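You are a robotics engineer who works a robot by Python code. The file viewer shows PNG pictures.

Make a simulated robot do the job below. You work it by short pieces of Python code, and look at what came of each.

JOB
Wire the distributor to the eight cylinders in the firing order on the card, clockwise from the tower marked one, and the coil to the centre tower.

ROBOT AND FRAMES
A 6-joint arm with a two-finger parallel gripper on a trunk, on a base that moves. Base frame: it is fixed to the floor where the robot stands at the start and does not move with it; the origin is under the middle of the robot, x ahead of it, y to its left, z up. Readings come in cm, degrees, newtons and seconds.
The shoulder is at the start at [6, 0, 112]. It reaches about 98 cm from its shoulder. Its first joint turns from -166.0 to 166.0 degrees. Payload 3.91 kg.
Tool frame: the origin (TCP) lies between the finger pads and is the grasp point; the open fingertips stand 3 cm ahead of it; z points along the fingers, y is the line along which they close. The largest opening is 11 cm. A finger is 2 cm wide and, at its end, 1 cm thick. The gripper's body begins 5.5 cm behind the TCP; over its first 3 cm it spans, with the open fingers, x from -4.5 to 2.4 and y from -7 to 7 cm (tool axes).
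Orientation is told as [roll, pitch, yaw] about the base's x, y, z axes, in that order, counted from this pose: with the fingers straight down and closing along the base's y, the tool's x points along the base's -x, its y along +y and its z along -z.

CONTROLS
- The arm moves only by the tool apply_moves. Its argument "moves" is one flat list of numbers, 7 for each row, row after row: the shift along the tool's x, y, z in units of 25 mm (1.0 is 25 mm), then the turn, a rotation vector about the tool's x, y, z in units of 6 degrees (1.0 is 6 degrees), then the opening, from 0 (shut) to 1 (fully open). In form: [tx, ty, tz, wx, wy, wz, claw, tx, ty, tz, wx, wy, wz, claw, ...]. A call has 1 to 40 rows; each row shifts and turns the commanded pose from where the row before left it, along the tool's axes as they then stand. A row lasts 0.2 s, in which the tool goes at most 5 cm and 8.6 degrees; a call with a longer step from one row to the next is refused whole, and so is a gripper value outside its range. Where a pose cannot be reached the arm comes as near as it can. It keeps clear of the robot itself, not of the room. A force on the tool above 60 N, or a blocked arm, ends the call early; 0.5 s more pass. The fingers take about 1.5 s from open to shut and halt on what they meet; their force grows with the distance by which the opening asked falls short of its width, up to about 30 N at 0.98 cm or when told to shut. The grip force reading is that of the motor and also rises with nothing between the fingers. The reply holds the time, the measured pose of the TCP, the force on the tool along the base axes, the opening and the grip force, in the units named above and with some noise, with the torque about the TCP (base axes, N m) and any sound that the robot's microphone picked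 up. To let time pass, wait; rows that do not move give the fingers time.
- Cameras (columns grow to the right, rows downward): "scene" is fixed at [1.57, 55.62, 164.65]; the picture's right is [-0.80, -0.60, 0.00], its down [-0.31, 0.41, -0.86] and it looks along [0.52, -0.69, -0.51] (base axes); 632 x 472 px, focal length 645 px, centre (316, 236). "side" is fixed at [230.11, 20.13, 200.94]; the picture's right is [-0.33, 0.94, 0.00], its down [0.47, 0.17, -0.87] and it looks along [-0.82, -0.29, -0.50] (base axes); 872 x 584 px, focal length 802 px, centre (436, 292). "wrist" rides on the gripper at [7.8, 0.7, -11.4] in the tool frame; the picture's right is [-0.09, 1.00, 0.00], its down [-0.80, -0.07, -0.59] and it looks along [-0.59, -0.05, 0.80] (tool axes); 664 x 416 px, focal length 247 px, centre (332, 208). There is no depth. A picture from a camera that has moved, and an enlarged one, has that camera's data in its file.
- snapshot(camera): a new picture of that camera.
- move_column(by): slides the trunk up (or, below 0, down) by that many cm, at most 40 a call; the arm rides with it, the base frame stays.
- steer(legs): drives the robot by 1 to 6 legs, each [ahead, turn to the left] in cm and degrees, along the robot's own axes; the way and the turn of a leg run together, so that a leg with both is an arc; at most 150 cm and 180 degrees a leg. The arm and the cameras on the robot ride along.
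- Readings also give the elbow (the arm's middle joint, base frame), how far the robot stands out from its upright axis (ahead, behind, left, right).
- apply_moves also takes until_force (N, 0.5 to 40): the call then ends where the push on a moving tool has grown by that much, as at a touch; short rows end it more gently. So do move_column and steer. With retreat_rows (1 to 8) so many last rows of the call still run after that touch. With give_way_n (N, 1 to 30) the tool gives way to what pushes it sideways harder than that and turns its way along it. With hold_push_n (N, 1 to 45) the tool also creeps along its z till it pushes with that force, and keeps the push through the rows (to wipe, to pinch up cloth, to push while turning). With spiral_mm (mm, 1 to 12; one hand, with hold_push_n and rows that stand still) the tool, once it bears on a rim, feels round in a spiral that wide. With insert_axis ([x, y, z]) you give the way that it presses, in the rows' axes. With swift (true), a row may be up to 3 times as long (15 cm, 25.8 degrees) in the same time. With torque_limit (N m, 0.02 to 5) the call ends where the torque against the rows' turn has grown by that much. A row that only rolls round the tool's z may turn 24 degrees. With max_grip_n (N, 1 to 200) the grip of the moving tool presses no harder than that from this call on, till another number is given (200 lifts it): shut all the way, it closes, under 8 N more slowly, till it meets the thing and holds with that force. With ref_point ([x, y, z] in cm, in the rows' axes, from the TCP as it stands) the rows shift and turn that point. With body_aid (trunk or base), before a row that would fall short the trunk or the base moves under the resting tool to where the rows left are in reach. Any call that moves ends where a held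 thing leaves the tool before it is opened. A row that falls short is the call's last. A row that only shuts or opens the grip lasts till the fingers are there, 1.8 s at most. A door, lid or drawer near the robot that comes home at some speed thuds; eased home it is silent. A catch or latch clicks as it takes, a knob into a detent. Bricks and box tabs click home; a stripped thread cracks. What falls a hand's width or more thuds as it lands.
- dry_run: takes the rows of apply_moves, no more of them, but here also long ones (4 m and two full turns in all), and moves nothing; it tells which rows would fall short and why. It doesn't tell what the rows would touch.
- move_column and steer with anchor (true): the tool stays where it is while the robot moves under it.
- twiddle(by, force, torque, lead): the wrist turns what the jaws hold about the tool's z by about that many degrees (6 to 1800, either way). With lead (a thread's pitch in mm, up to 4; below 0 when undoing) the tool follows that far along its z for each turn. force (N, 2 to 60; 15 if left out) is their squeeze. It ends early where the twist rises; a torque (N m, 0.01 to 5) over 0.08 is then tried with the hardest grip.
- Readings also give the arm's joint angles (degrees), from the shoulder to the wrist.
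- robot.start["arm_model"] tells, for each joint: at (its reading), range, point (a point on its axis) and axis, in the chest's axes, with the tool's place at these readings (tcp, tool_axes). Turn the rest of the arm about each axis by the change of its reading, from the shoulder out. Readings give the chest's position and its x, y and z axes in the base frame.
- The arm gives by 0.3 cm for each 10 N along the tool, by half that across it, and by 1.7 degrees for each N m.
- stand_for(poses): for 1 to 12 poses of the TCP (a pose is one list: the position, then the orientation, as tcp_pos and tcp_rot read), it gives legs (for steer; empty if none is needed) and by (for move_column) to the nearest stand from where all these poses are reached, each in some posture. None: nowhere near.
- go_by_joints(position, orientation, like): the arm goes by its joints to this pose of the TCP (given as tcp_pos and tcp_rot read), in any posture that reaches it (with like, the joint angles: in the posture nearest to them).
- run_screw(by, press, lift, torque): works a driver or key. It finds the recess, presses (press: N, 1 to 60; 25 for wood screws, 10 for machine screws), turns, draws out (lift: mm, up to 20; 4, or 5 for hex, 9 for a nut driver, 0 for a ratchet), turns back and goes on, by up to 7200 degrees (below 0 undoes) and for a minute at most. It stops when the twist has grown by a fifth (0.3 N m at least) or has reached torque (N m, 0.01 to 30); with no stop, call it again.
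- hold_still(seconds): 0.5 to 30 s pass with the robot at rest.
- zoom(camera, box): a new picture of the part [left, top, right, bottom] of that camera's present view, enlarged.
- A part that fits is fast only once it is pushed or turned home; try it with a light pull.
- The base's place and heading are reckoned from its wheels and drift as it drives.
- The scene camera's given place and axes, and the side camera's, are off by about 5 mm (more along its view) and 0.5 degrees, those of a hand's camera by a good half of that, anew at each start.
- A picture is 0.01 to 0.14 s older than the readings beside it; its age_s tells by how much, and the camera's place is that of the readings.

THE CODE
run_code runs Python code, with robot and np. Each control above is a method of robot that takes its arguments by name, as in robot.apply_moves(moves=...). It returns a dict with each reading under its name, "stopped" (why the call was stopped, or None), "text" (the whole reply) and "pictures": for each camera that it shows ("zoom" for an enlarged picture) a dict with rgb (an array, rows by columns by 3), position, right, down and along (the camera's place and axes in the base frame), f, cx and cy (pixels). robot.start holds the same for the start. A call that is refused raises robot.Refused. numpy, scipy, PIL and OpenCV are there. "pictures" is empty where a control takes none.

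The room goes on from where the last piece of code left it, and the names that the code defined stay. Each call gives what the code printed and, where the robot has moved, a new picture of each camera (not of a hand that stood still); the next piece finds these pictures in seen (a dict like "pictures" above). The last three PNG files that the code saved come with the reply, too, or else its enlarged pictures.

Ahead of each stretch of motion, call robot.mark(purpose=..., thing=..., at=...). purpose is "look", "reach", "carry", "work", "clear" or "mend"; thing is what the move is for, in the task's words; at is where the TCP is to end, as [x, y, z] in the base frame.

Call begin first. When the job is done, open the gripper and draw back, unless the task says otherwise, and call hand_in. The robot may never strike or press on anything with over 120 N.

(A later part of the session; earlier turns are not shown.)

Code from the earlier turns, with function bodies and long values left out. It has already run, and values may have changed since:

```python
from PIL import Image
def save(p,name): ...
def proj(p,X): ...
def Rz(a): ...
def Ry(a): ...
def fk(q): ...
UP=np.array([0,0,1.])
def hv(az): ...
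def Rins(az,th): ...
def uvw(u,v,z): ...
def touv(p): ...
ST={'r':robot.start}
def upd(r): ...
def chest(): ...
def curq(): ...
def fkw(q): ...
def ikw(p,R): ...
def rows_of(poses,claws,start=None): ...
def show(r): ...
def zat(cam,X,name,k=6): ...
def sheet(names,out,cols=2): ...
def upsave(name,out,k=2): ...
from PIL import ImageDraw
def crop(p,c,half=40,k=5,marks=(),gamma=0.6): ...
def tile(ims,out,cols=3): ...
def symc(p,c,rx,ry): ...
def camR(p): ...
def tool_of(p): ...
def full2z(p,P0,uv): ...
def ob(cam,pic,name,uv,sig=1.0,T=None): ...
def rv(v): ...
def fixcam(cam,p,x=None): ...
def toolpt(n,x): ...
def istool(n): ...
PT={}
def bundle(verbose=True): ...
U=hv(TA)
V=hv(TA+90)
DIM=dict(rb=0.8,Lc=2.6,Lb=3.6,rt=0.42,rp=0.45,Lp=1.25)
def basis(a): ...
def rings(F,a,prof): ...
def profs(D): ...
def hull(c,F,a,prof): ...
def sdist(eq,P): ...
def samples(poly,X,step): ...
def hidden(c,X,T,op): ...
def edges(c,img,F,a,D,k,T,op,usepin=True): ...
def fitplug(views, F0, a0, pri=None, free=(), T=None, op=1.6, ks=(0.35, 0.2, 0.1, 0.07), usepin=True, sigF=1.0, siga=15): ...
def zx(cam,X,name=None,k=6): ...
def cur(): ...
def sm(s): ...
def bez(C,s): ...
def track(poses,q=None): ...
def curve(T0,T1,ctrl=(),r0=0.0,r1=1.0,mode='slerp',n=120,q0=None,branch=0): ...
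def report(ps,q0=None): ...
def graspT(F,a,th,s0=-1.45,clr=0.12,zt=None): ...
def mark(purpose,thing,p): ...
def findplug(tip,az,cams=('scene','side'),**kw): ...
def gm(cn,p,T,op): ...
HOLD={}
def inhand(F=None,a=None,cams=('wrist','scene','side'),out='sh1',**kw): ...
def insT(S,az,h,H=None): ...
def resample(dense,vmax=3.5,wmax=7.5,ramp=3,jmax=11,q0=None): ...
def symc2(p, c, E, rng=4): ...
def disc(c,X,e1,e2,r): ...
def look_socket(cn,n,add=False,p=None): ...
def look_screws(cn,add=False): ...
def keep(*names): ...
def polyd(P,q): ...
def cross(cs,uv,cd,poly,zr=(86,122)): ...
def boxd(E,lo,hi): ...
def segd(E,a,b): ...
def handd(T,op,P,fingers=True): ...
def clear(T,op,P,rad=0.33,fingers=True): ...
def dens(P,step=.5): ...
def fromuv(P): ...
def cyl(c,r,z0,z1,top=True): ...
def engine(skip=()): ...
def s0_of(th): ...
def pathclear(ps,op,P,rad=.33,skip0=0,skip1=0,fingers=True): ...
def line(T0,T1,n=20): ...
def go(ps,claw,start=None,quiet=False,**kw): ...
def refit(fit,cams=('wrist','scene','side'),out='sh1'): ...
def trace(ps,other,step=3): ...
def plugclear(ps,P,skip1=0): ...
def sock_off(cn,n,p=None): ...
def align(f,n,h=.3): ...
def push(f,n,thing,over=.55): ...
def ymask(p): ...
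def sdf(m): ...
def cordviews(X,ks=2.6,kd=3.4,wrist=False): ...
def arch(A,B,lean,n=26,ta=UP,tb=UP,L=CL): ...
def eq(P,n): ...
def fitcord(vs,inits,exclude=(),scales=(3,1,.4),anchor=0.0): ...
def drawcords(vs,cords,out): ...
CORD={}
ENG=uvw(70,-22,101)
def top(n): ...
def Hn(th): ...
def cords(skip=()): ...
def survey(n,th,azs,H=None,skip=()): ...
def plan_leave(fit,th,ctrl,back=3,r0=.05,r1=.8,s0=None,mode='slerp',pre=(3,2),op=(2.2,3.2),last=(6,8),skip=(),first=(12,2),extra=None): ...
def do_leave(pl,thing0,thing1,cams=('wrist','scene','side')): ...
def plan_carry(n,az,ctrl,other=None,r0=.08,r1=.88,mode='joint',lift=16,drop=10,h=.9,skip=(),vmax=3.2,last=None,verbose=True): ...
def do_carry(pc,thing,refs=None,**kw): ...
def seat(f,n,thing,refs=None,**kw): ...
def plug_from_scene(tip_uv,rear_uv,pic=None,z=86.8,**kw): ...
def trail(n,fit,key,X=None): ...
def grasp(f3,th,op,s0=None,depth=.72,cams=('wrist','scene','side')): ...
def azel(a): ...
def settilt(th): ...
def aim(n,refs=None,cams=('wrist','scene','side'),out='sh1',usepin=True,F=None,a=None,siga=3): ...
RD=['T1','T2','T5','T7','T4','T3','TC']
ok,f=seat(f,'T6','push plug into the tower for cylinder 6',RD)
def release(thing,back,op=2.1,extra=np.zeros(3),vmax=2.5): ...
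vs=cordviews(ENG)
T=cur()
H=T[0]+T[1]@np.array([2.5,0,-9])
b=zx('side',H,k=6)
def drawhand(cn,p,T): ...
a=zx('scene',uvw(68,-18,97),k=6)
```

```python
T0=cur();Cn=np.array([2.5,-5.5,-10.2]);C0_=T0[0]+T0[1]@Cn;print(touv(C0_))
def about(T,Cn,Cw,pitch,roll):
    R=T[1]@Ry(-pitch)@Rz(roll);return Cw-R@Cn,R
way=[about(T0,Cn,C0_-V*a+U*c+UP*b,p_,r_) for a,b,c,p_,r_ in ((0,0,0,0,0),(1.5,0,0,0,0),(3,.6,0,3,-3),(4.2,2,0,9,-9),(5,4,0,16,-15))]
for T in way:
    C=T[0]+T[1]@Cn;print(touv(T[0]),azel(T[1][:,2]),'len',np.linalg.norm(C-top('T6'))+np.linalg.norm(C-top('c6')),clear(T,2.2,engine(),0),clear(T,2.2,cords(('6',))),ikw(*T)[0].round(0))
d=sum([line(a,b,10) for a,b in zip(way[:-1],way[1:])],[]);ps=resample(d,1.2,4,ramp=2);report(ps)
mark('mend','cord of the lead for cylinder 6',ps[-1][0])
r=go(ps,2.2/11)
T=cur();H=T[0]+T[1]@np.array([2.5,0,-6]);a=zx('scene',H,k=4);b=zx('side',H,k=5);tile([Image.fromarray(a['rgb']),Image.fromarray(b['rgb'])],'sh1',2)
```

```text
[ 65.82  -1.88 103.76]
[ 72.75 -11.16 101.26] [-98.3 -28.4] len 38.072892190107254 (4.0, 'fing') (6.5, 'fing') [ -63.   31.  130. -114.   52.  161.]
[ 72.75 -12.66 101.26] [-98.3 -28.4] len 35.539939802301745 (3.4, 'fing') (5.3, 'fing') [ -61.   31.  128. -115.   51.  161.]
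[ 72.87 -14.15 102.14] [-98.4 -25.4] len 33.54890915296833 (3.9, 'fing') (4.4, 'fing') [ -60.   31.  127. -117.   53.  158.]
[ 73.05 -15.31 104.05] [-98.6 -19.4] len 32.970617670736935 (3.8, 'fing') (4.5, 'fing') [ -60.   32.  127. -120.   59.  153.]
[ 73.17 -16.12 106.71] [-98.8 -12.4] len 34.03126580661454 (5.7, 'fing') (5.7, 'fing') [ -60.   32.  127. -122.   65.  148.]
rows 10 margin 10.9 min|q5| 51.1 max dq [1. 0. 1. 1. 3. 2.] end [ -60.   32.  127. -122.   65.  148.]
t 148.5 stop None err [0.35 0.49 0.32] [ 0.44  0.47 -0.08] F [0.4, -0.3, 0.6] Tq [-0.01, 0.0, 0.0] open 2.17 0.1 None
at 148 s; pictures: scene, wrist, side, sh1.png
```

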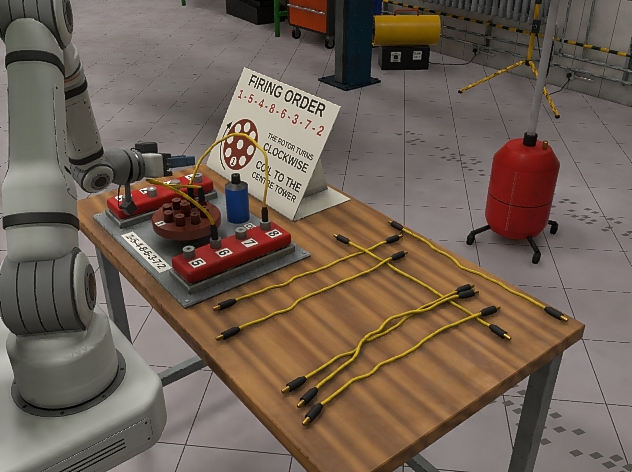

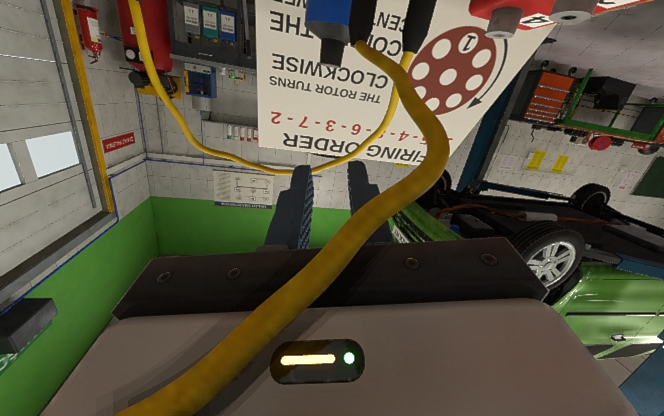

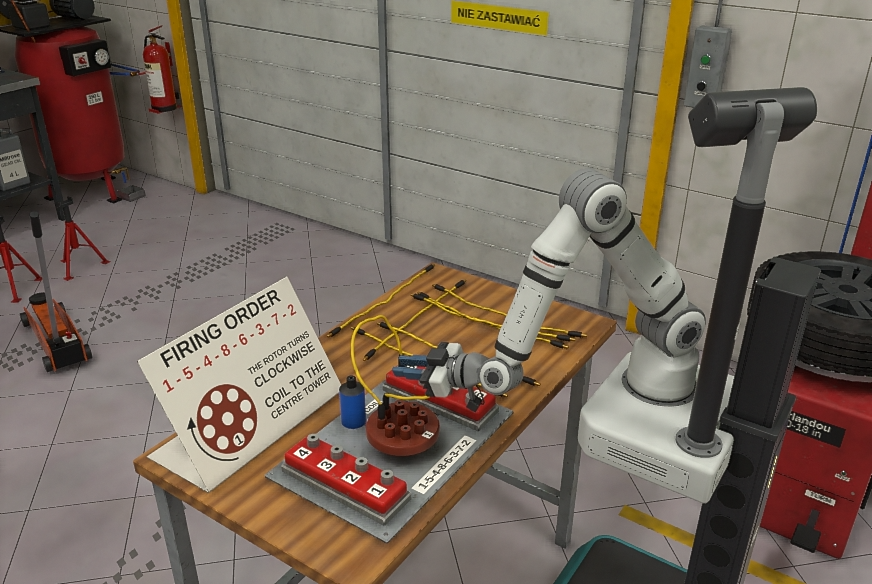

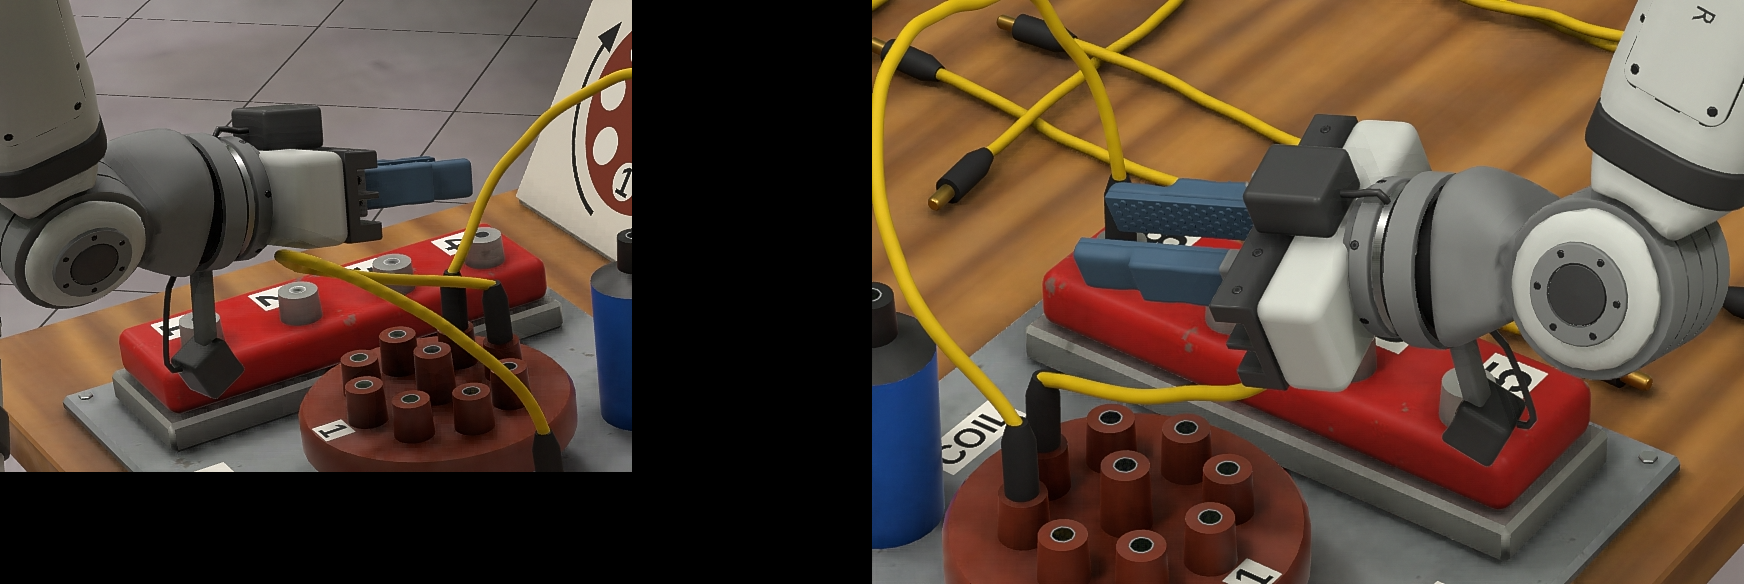

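```python
T0=cur();ps=[(T0[0]+UP*z-V*z*.15,T0[1]) for z in np.arange(.5,4.1,.5)]
r=go(ps,2.2/11,until_force=2.5)
T=cur();H=T[0]+T[1]@np.array([2.5,0,-6])-UP*2;a=zx('scene',H,k=4);b=zx('side',H,k=5);tile([Image.fromarray(a['rgb']),Image.fromarray(b['rgb'])],'sh1',2)
```

```text
t 150.6 stop None err [-0.1   0.03  0.1 ] [ 0.05 -0.13 -0.03] F [-0.3, -0.3, 0.5] Tq [-0.01, -0.04, 0.0] open 2.17 0.1 None
at 151 s; pictures: scene, wrist, side, sh1.png
```

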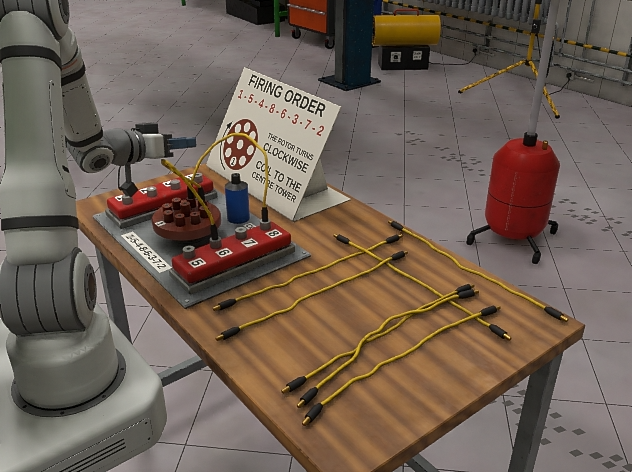

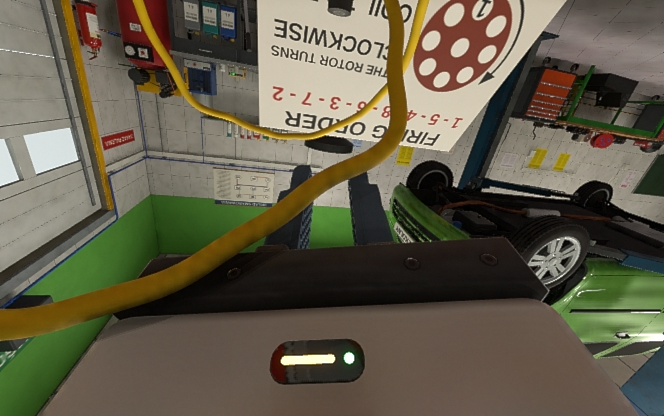

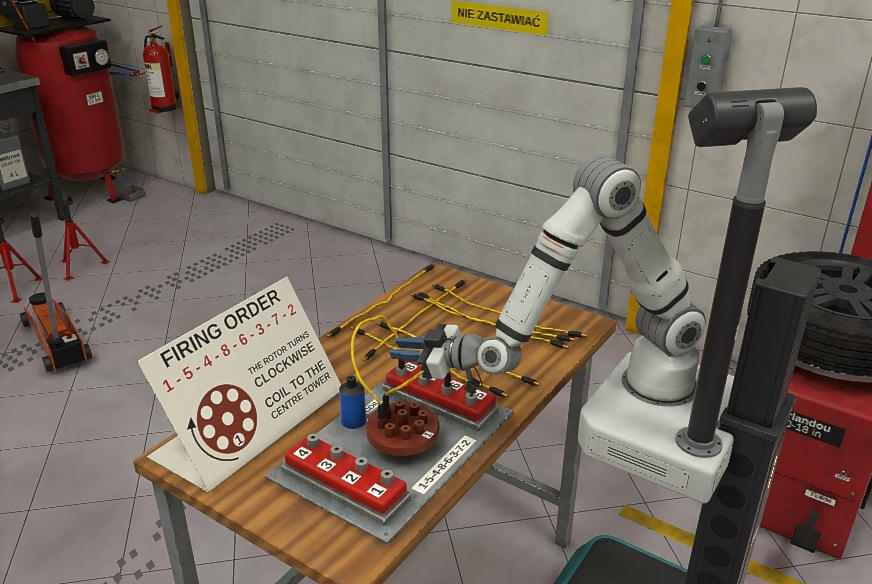

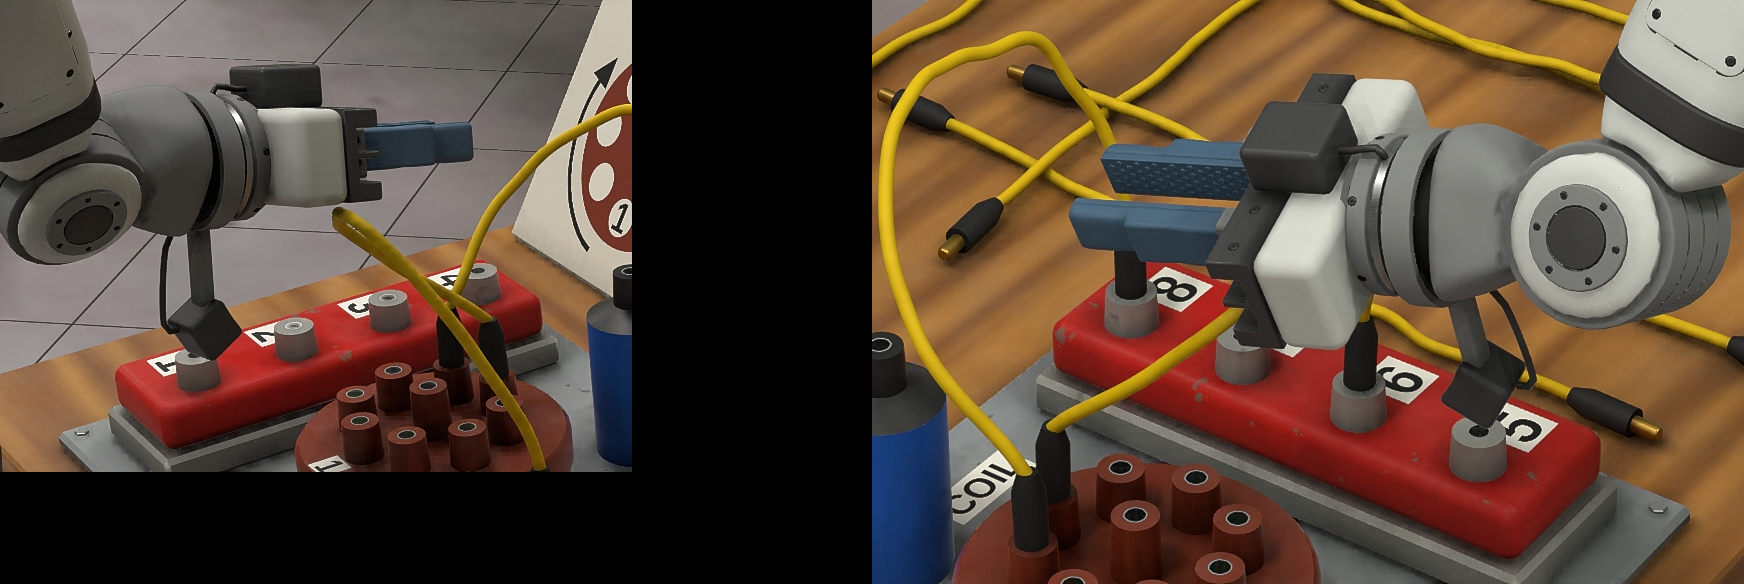

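```python
T0=cur();T1=(T0[0]+UP*7+V*6-U*1,T0[1]@Ry(8)@Rz(-5));ps=resample(curve(T0,T1,[T0[0]+UP*6],.4,1),.8,ramp=2);report(ps)
r=go(ps,2.2/11,until_force=2.5)
vs=cordviews(ENG);P,sc=fitcord(vs,[arch(top('c6'),top('T6'),l) for l in (-25,0,25,45)],exclude=[CORD['8']]);CORD['6']=P;print(sc,touv(P)[::3].round(1).tolist());drawcords(vs,CORD,'sh2');print(clear(cur(),2.2,cords()))
```

```text
rows 15 margin 20.0 min|q5| 55.1 max dq [1. 1. 0. 3. 1. 3.] end [-66.  11. 127. -98.  55. 116.]
t 155.3 stop None err [ 0.09  0.07 -0.11] [-0.46  0.01  0.07] F [0.7, -0.2, -0.2] Tq [0.01, -0.01, 0.03] open 2.17 0.1 None
[52, 52, 52, 52] [[59.4, -15.5, 97.4], [59.9, -14.0, 101.9], [61.9, -12.5, 105.7], [65.0, -10.8, 108.7], [69.4, -10.2, 109.5], [73.5, -11.4, 107.8], [77.0, -13.7, 105.6], [77.3, -17.0, 102.5], [75.5, -20.1, 99.4]]
(7.0, 'fing')
at 155 s; pictures: scene, wrist, side, sh2.png
```

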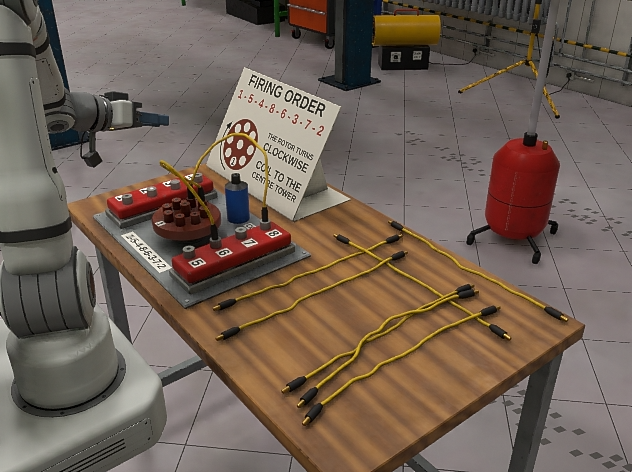

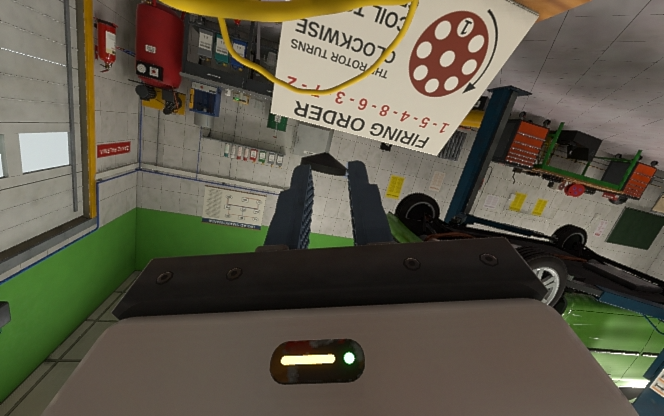

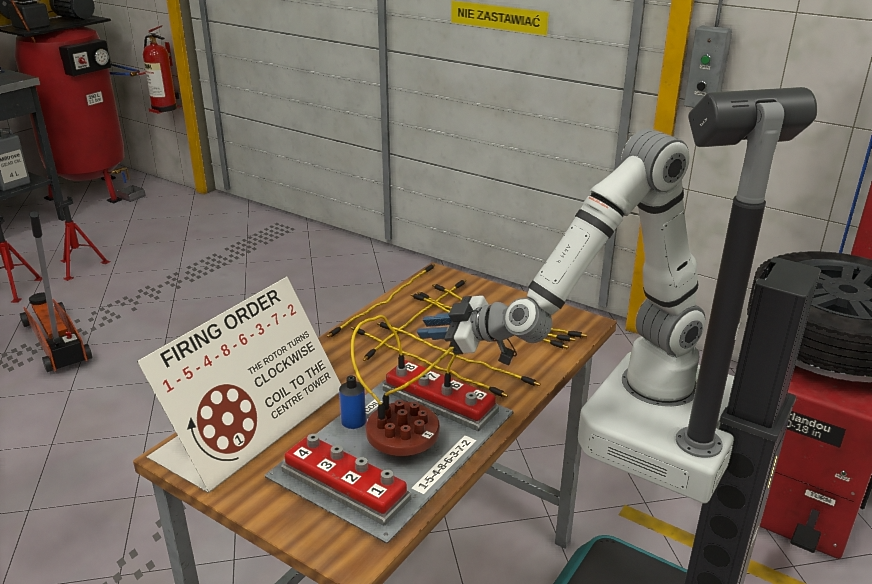

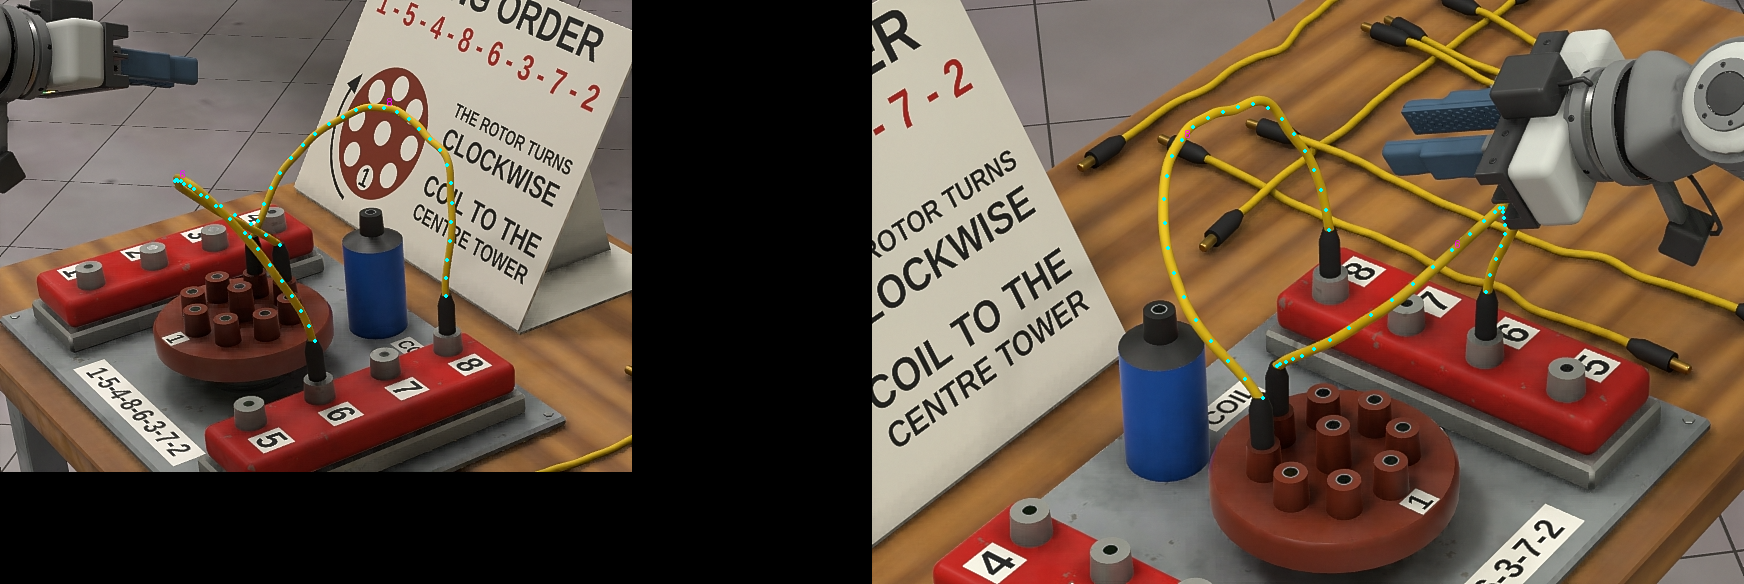

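```python
A,B=top('c6'),top('T6');M=(A+B)/2;ch=(B-A)/np.linalg.norm(B-A);nrm=np.cross(UP,ch);nrm/=np.linalg.norm(nrm)
P=CORD['6'];k=np.argmax(np.linalg.norm((P-M)-np.outer((P-M)@ch,ch),axis=1));print(touv(P[k]),(P[k]-M)@ch,(P[k]-M)@nrm,(P[k]-M)[2])
Rp=Rins(azel(-nrm)[0],65)
def Tphi(phi): return M+ch*-.5+13.2*(np.sin(np.radians(phi))*nrm+np.cos(np.radians(phi))*UP)+1.4*nrm+UP*max(0,phi-30)*.05,Rp
Ts=Tphi(58)
d1=curve(cur(),Ts,[cur()[0]+V*5,Ts[0]+nrm*3+UP*5],0,.8);ps1=resample(d1,2.5);report(ps1);print(pathclear(ps1,5,cords()),pathclear(ps1,5,engine(),0))
d2=[Tphi(x) for x in np.linspace(58,-42,60)];ps2=resample(d2,1.8,q0=track(ps1)[-1]);report(ps2,track(ps1)[-1]);print(pathclear(ps2,5,cords(('6',))),pathclear(ps2,5,engine(),0))
fitB=findplug(np.array([73.07,-8.64,86.8])+hv(74.3)*1.42,74.3);print(touv(fitB['F']));tile(fitB['ims'],'sh1')
```

```text
[ 69.39 -10.17 109.51] 0.16805693637535565 8.375679908038904 11.60522915740465
rows 12 margin 20.2 min|q5| 45.8 max dq [2. 2. 2. 8. 2. 2.] end [-60.  19. 116. -35.  46. 106.]
((2.8, 'fing'), 11) ((8.9, 'fing'), 11)
rows 15 margin 31.1 min|q5| 42.7 max dq [2. 1. 1. 1. 1. 3.] end [-38.  27. 102. -32.  43.  80.]
((3.5, 'fing'), 14) ((7.2, 'fing'), 14)
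F [73.02 -8.62 86.79] [73.4 -0.1] sd [0.01 0.01 0.01 0.33 0.29] [77, 107]
[38.27 -4.04 86.79]
at 155 s; pictures: sh1.png
```

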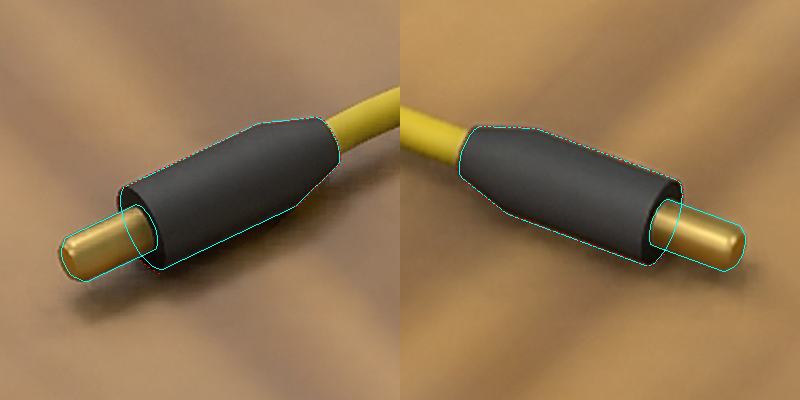

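```python
Ts=Tphi(48);Te=Tphi(-42)
d=curve(cur(),Ts,[cur()[0]+V*6,Ts[0]+nrm*7-UP*1.5],0,.75)[:-1]+[Tphi(x) for x in np.linspace(48,-42,60)]
ps=resample(d,2.0);report(ps);print([clear(T,5,dens(CORD['6']))[0] for T in ps[:16]])
mark('mend','cord of the lead for cylinder 6',Te[0])
r=go(ps,5/11)
vs=cordviews(ENG);tile([Image.fromarray(p['rgb']) for _,p in vs],'sh1',2)
```

```text
rows 24 margin 20.1 min|q5| 42.7 max dq [2. 2. 2. 8. 2. 3.] end [-38.  27. 102. -32.  43.  80.]
[6.9, 6.6, 5.6, 4.7, 4.2, 4.1, 3.8, 3.9, 4.1, 3.9, 3.1, 1.4, -0.3, -0.4, -0.5, 1.1]
t 160.5 stop None err [ 0.07 -0.1  -0.04] [0.32 0.16 0.24] F [1.0, 0.4, -1.5] Tq [0.04, 0.0, 0.05] open 5.0 0.2 None
at 160 s; pictures: scene, wrist, side, sh1.png
```

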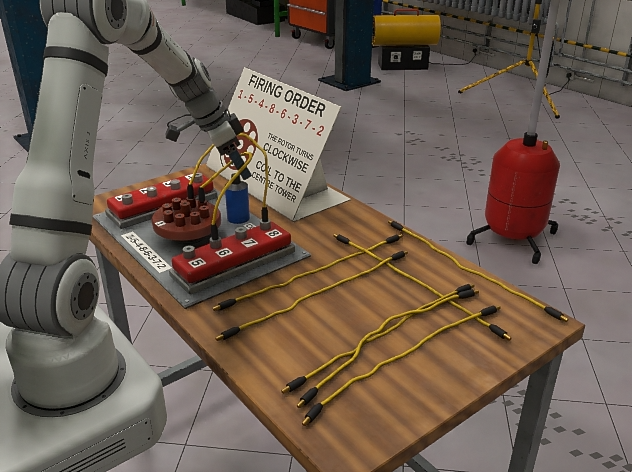

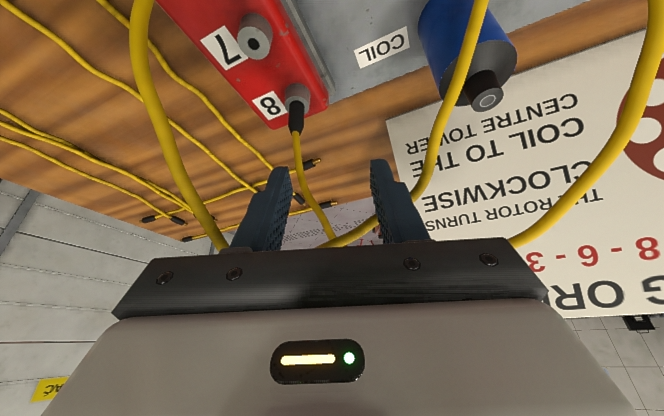

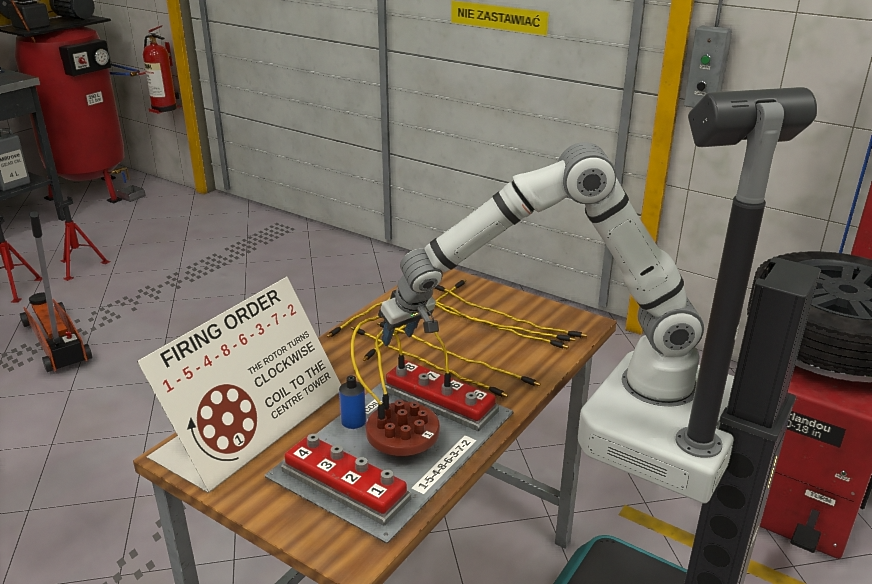

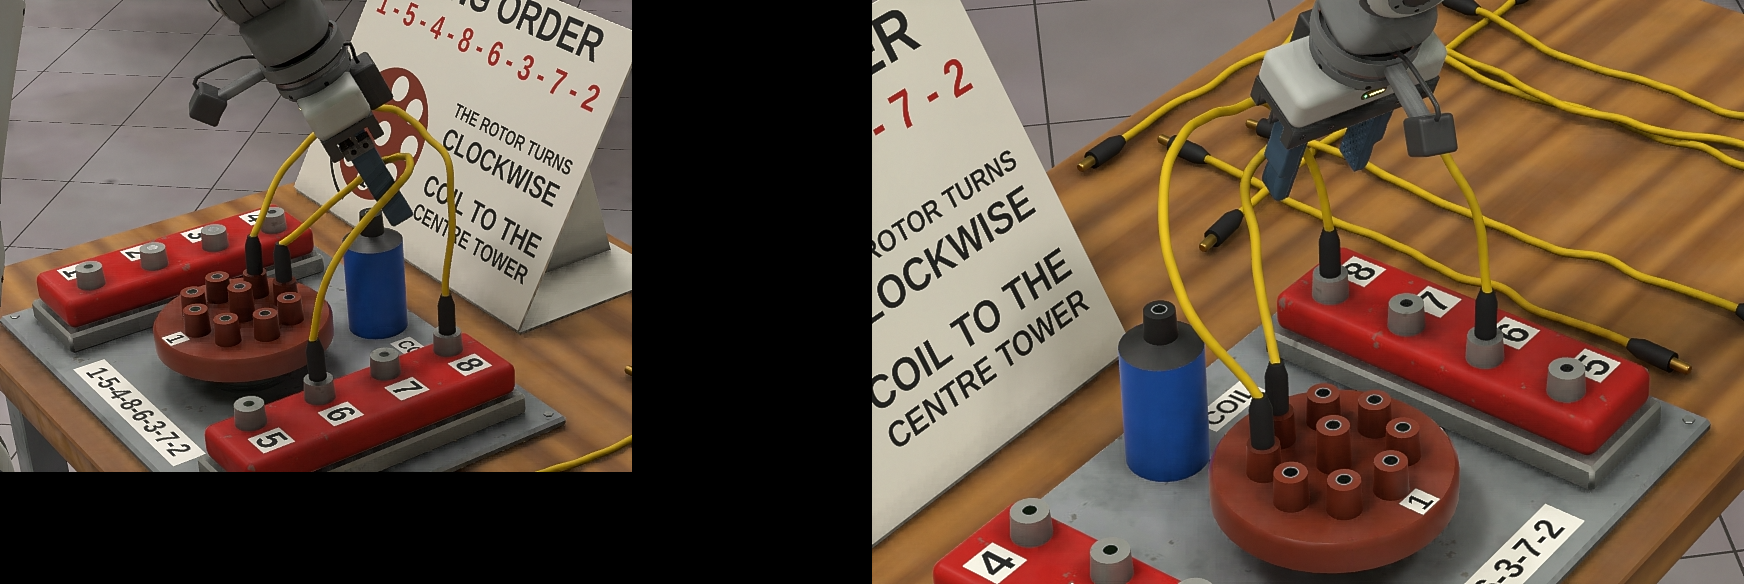

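```python
fit=fitB;th=50
Tg=graspT(fit['F'],fit['a'],th,s0_of(th));Tpre=(Tg[0]-Tg[1][:,2]*3+UP*2,Tg[1]);T0=cur();z=T0[1][:,2]
ps=resample(curve(T0,Tpre,[T0[0]-z*16,uvw(52,-10,126),uvw(38,-12,112),Tpre[0]-Tg[1][:,2]*4+UP*6],.12,.9,mode='joint'));report(ps)
up6=dens(arch(top('c6'),top('T6'),0));print([clear(T,4,up6)[0] for T in ps]);print(pathclear(ps,4,engine(),0))
mark('reach','lead for the coil, distributor end',Tg[0])
r=go(ps+[ps[-1]],np.r_[[5/11]*7,[3.2/11]*(len(ps)-6)])
f3=refit(fit)
vs=cordviews(ENG);P,sc=fitcord(vs,[arch(top('c6'),top('T6'),l) for l in (-35,-10,15)],exclude=[CORD['8']]);CORD['6']=P;print(sc,touv(P)[::3].round(1).tolist());drawcords(vs,CORD,'sh2')
survey('coil',30,(10,25,40,55,70));survey('TC',50,(-105,-90,-80))
```

```text
rows 19 margin 30.4 min|q5| 44.0 max dq [4. 5. 1. 3. 7. 7.] end [ -4.  45. 110.   3.  75.   2.]
[1.2, 1.2, 2.4, 2.3, 2.3, 3.8, 6.5, 8.8, 9.8, 10.3, 11.0, 11.7, 12.5, 13.4, 14.0, 14.5, 14.6, 14.6, 14.6]
((8.1, 'fing'), 0)
t 164.8 stop None err [-0.06  0.14 -0.15] [-0.07 -0.32 -0.24] F [0.1, 1.0, -0.3] Tq [-0.01, -0.01, 0.03] open 3.16 0.1 None
moved [-0.01  0.    0.  ] F [73.01 -8.62 86.79] [73.7 -0. ] [109, 79, 107] [0.01 0.01 0.01 0.17 0.28]
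[49, 50, 62] [[59.4, -15.5, 97.4], [59.4, -15.4, 102.2], [59.6, -15.6, 107.0], [60.3, -16.2, 111.6], [63.8, -17.3, 113.9], [67.6, -19.3, 111.9], [69.8, -21.1, 108.1], [71.2, -21.9, 103.6], [73.7, -21.6, 99.6]]
coil 30 10 eng (2.5, 'cam') noF (2.5, 'cam') cord (-1.7, 'flange') [ -19.   50.   85.   73.   63. -128.]
coil 30 25 eng (2.9, 'fing') noF (5.7, 'body') cord (-0.7, 'body') [ -19.   56.   71.   62.   77. -125.]
coil 30 40 eng (2.9, 'fing') noF (6.5, 'body') cord (0.3, 'body') [ -20.   65.   53.   55.   92. -124.]
coil 30 55 eng (2.9, 'fing') noF (8.0, 'body') cord (2.3, 'body') [ -21.   80.   22.   51.  111. -118.]
coil 30 70 eng (2.9, 'fing') noF (8.0, 'body') cord (3.8, 'body') None
TC 50 -105 eng (1.6, 'fing') noF (7.0, 'body') cord (2.5, 'fing') [-59.  36. 108. -63.  44. 125.]
TC 50 -90 eng (1.7, 'fing') noF (7.0, 'body') cord (2.8, 'fing') [-57.  33. 115. -77.  34. 125.]
TC 50 -80 eng (1.6, 'fing') noF (7.0, 'body') cord (3.1, 'fing') [-55.  31. 119. -90.  27. 127.]
at 165 s; pictures: scene, wrist, side, sh1.png, wz.png, sh2.png
```

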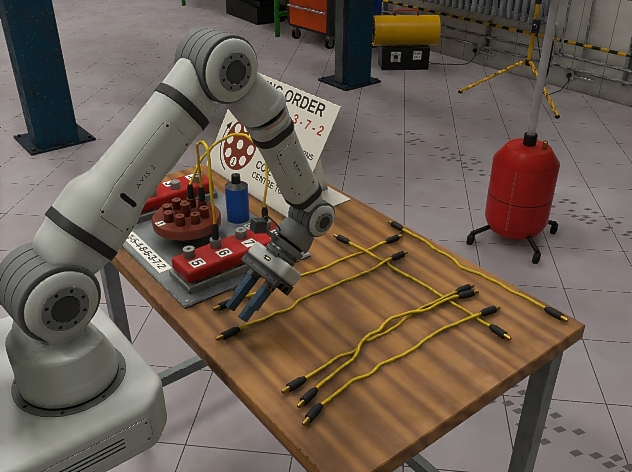

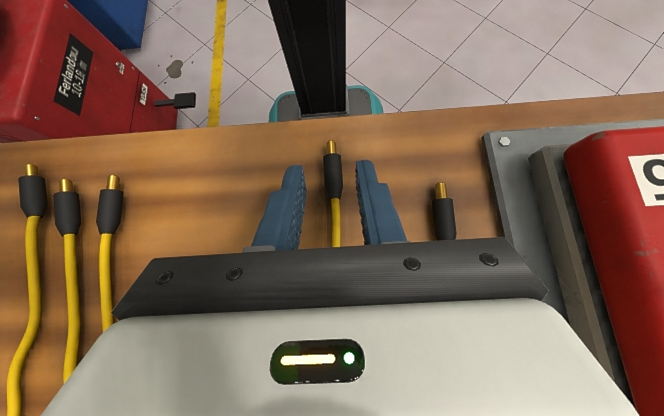

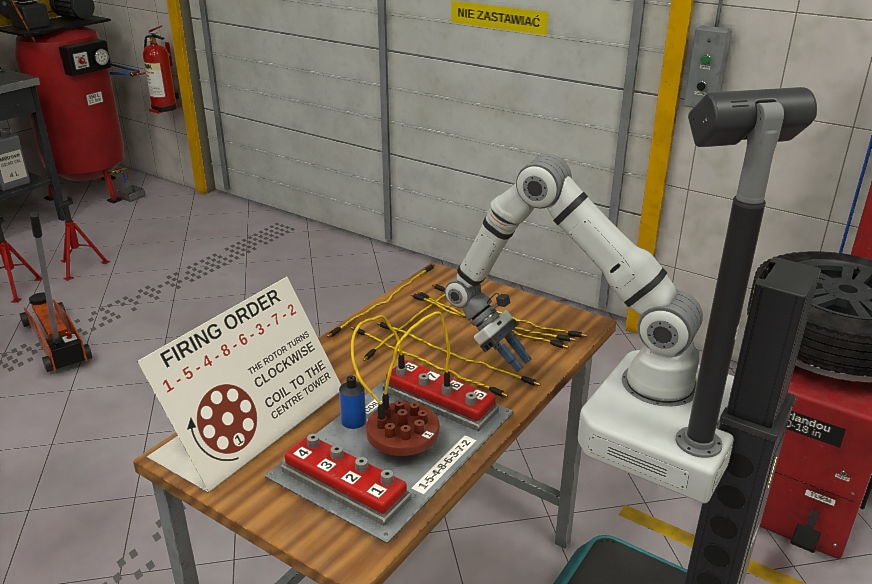

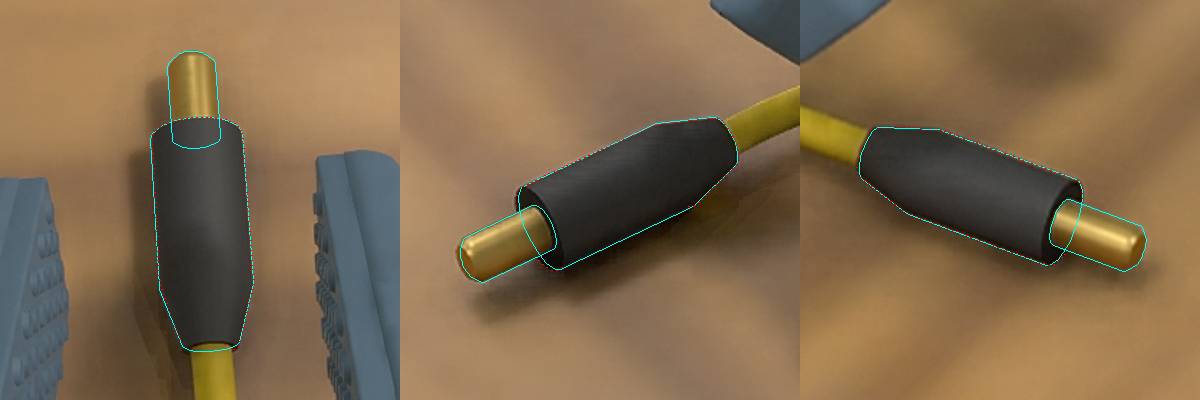

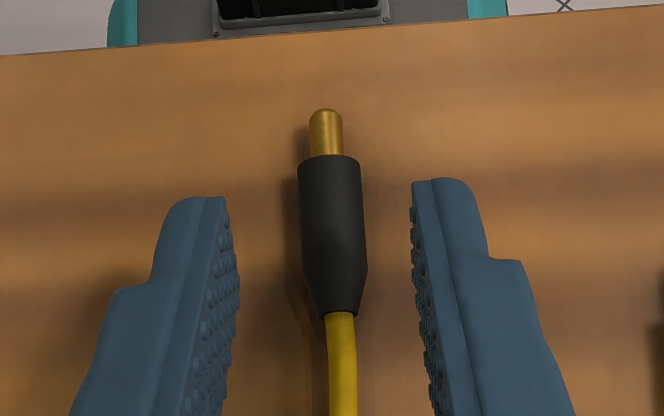

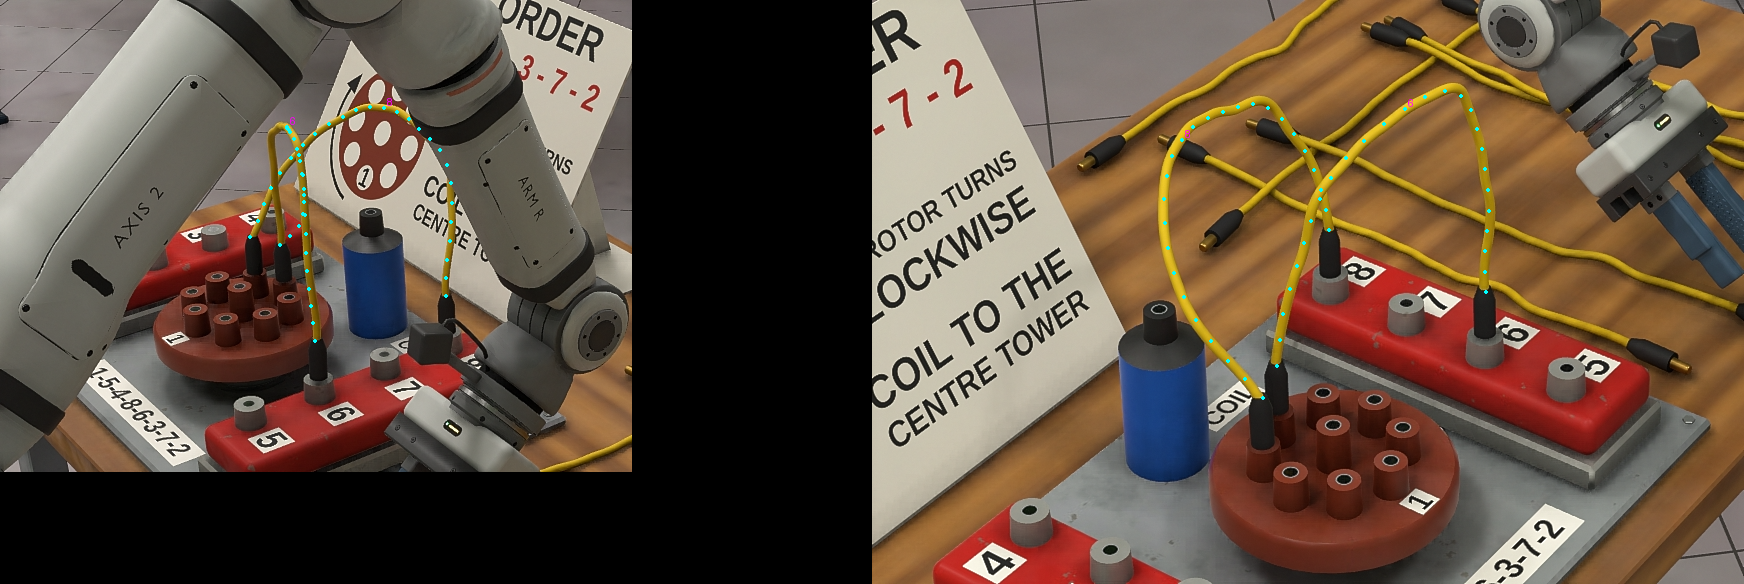

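```python
f=grasp(f3,50,3.2,depth=.68);settilt(50)
CORD['6']=arch(top('c6'),top('T6'),0)
pc=plan_carry('TC',-92,[uvw(40,10,122),uvw(72,2,112)],other=uvw(37,-30,87),lift=20,r0=.1,r1=.9,drop=6,last=V*3,mode='joint',vmax=2.8)
```

```text
t 167.2 stop None err [-0.05 -0.09 -0.04] [0.24 0.04 0.01] F [0.0, -0.5, -0.5] Tq [-0.03, -0.01, 0.01] open 3.16 0.1 None
open 1.34 30.4 [0.9, -0.3, 0.9]
in hand F [ 0.64 -0.02  3.83] tilt 46.4 yaw 2.7 sd [0.01 0.01 0.02 0.47 1.12] [71, 16, 44]
moved [ 0.05 -0.02  0.03] [71.   3.5]
rows 26 margin 19.8 min|q5| 35.9 max dq [7. 5. 2. 6. 5. 8.] end [-57.  30. 113. -71.  36. 120.]
cords ((2.8, 'fing'), 25) engine ((2.3, 'fing'), 25) plug-eng (2.8, 23) plug-cords (3.6, 25)
seated: eng (1.8, 'fing') cords (2.7, 'fing') [-57.  33. 114. -75.  35. 124.]
[38. -4. 88.] pin az/el 91 0 tool 91 -40 span 23 other in tool [-13.  -2. -19.]
[39. -3. 97.] pin az/el 93 -3 tool 98 -42 span 26 other in tool [-22.  -2. -13.]
[ 41.   1. 106.] pin az/el 104 -17 tool 129 -51 span 34 other in tool [-33.  -1.   1.]
[ 50.   1. 110.] pin az/el 120 -40 tool 177 -58 span 41 other in tool [-31.  -1.  25.]
[ 61.  -3. 108.] pin az/el 139 -66 tool -132 -56 span 44 other in tool [-16. -13.  38.]
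[ 71. -10. 104.] pin az/el 155 -86 tool -99 -51 span 45 other in tool [ -8. -32.  29.]
[ 75. -16.  99.] pin az/el 21 -90 tool -92 -50 span 43 other in tool [ -7. -37.  19.]
[ 75. -17.  98.] pin az/el 21 -90 tool -92 -50 span 43 other in tool [ -7. -37.  18.]
at 168 s; pictures: scene, wrist, side, sh1.png
```

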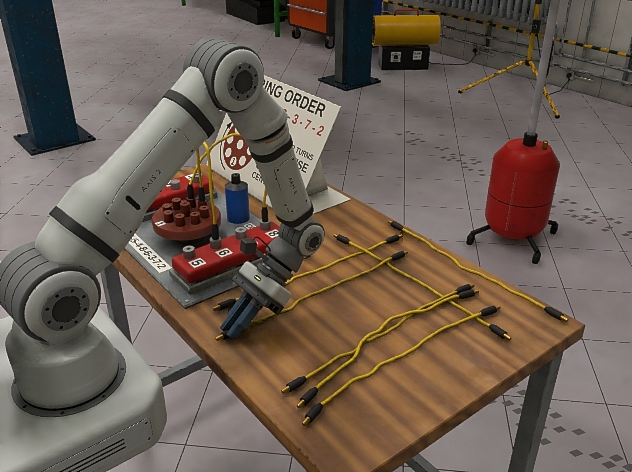

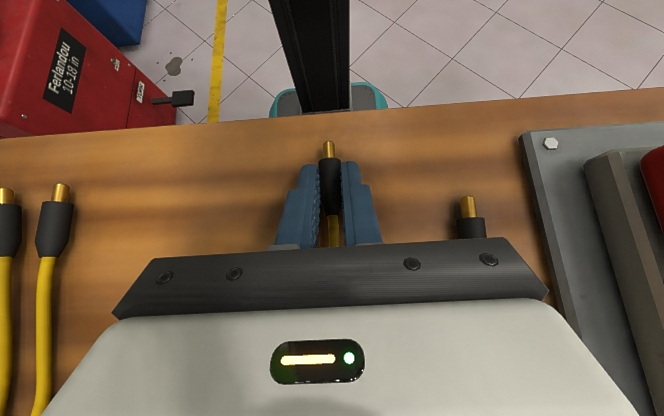

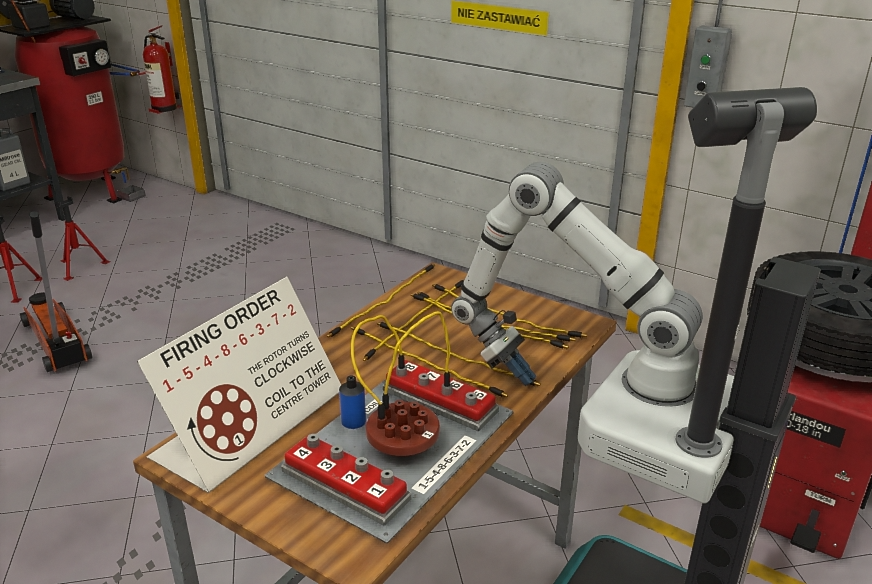

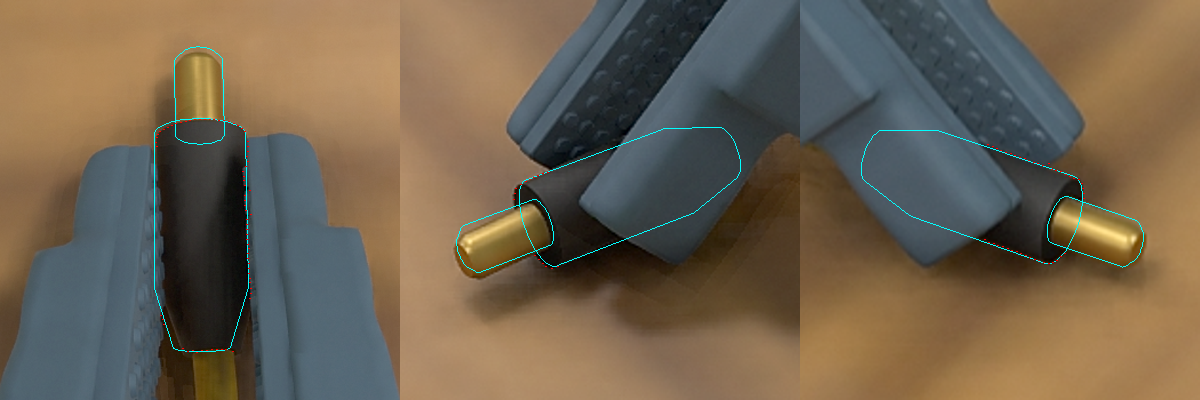

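```python
f=do_carry(pc,'lead for the coil, distributor end',RD)
if f: f_=aim('TC',cams=('scene','side'),out=None,F=f['F'],a=f['a'])
vs=cordviews(uvw(62,-20,99));tile([Image.fromarray(p['rgb']) for _,p in vs],'sh2',2)
```

```text
t 173.9 stop None err [-0.05  0.18  0.22] [-0.04 -0.46 -0.04] F [0.4, -0.3, -0.6] Tq [-0.02, -0.01, -0.02] open 1.34 30.3 None
refs [('T1', [0.1, 0.05]), ('T2', [0.12, 0.04]), ('T5', [0.08, 0.05]), ('T7', [0.12, 0.02]), ('T4', [0.07, 0.04]), ('T3', [0.11, 0.02]), ('TC', [0.1, 0.03])] shift [-0.05  0.13  0.03]
in hand [ 0.59 -0.01  3.8 ] 49.2 tip-socket [-0.07  0.32  1.2 ] lean [0.8 0.7] [78, 75, 16] [0.   0.01 0.01 0.23 0.17]
in hand [ 0.64 -0.02  3.76] 49.2 tip-socket [-0.02  0.27  1.17] lean [0.3 0.9] [78, 19] [0.03 0.02 0.02 0.52 0.6 ]
at 181 s; pictures: scene, wrist, side, sh1.png, sh2.png
```

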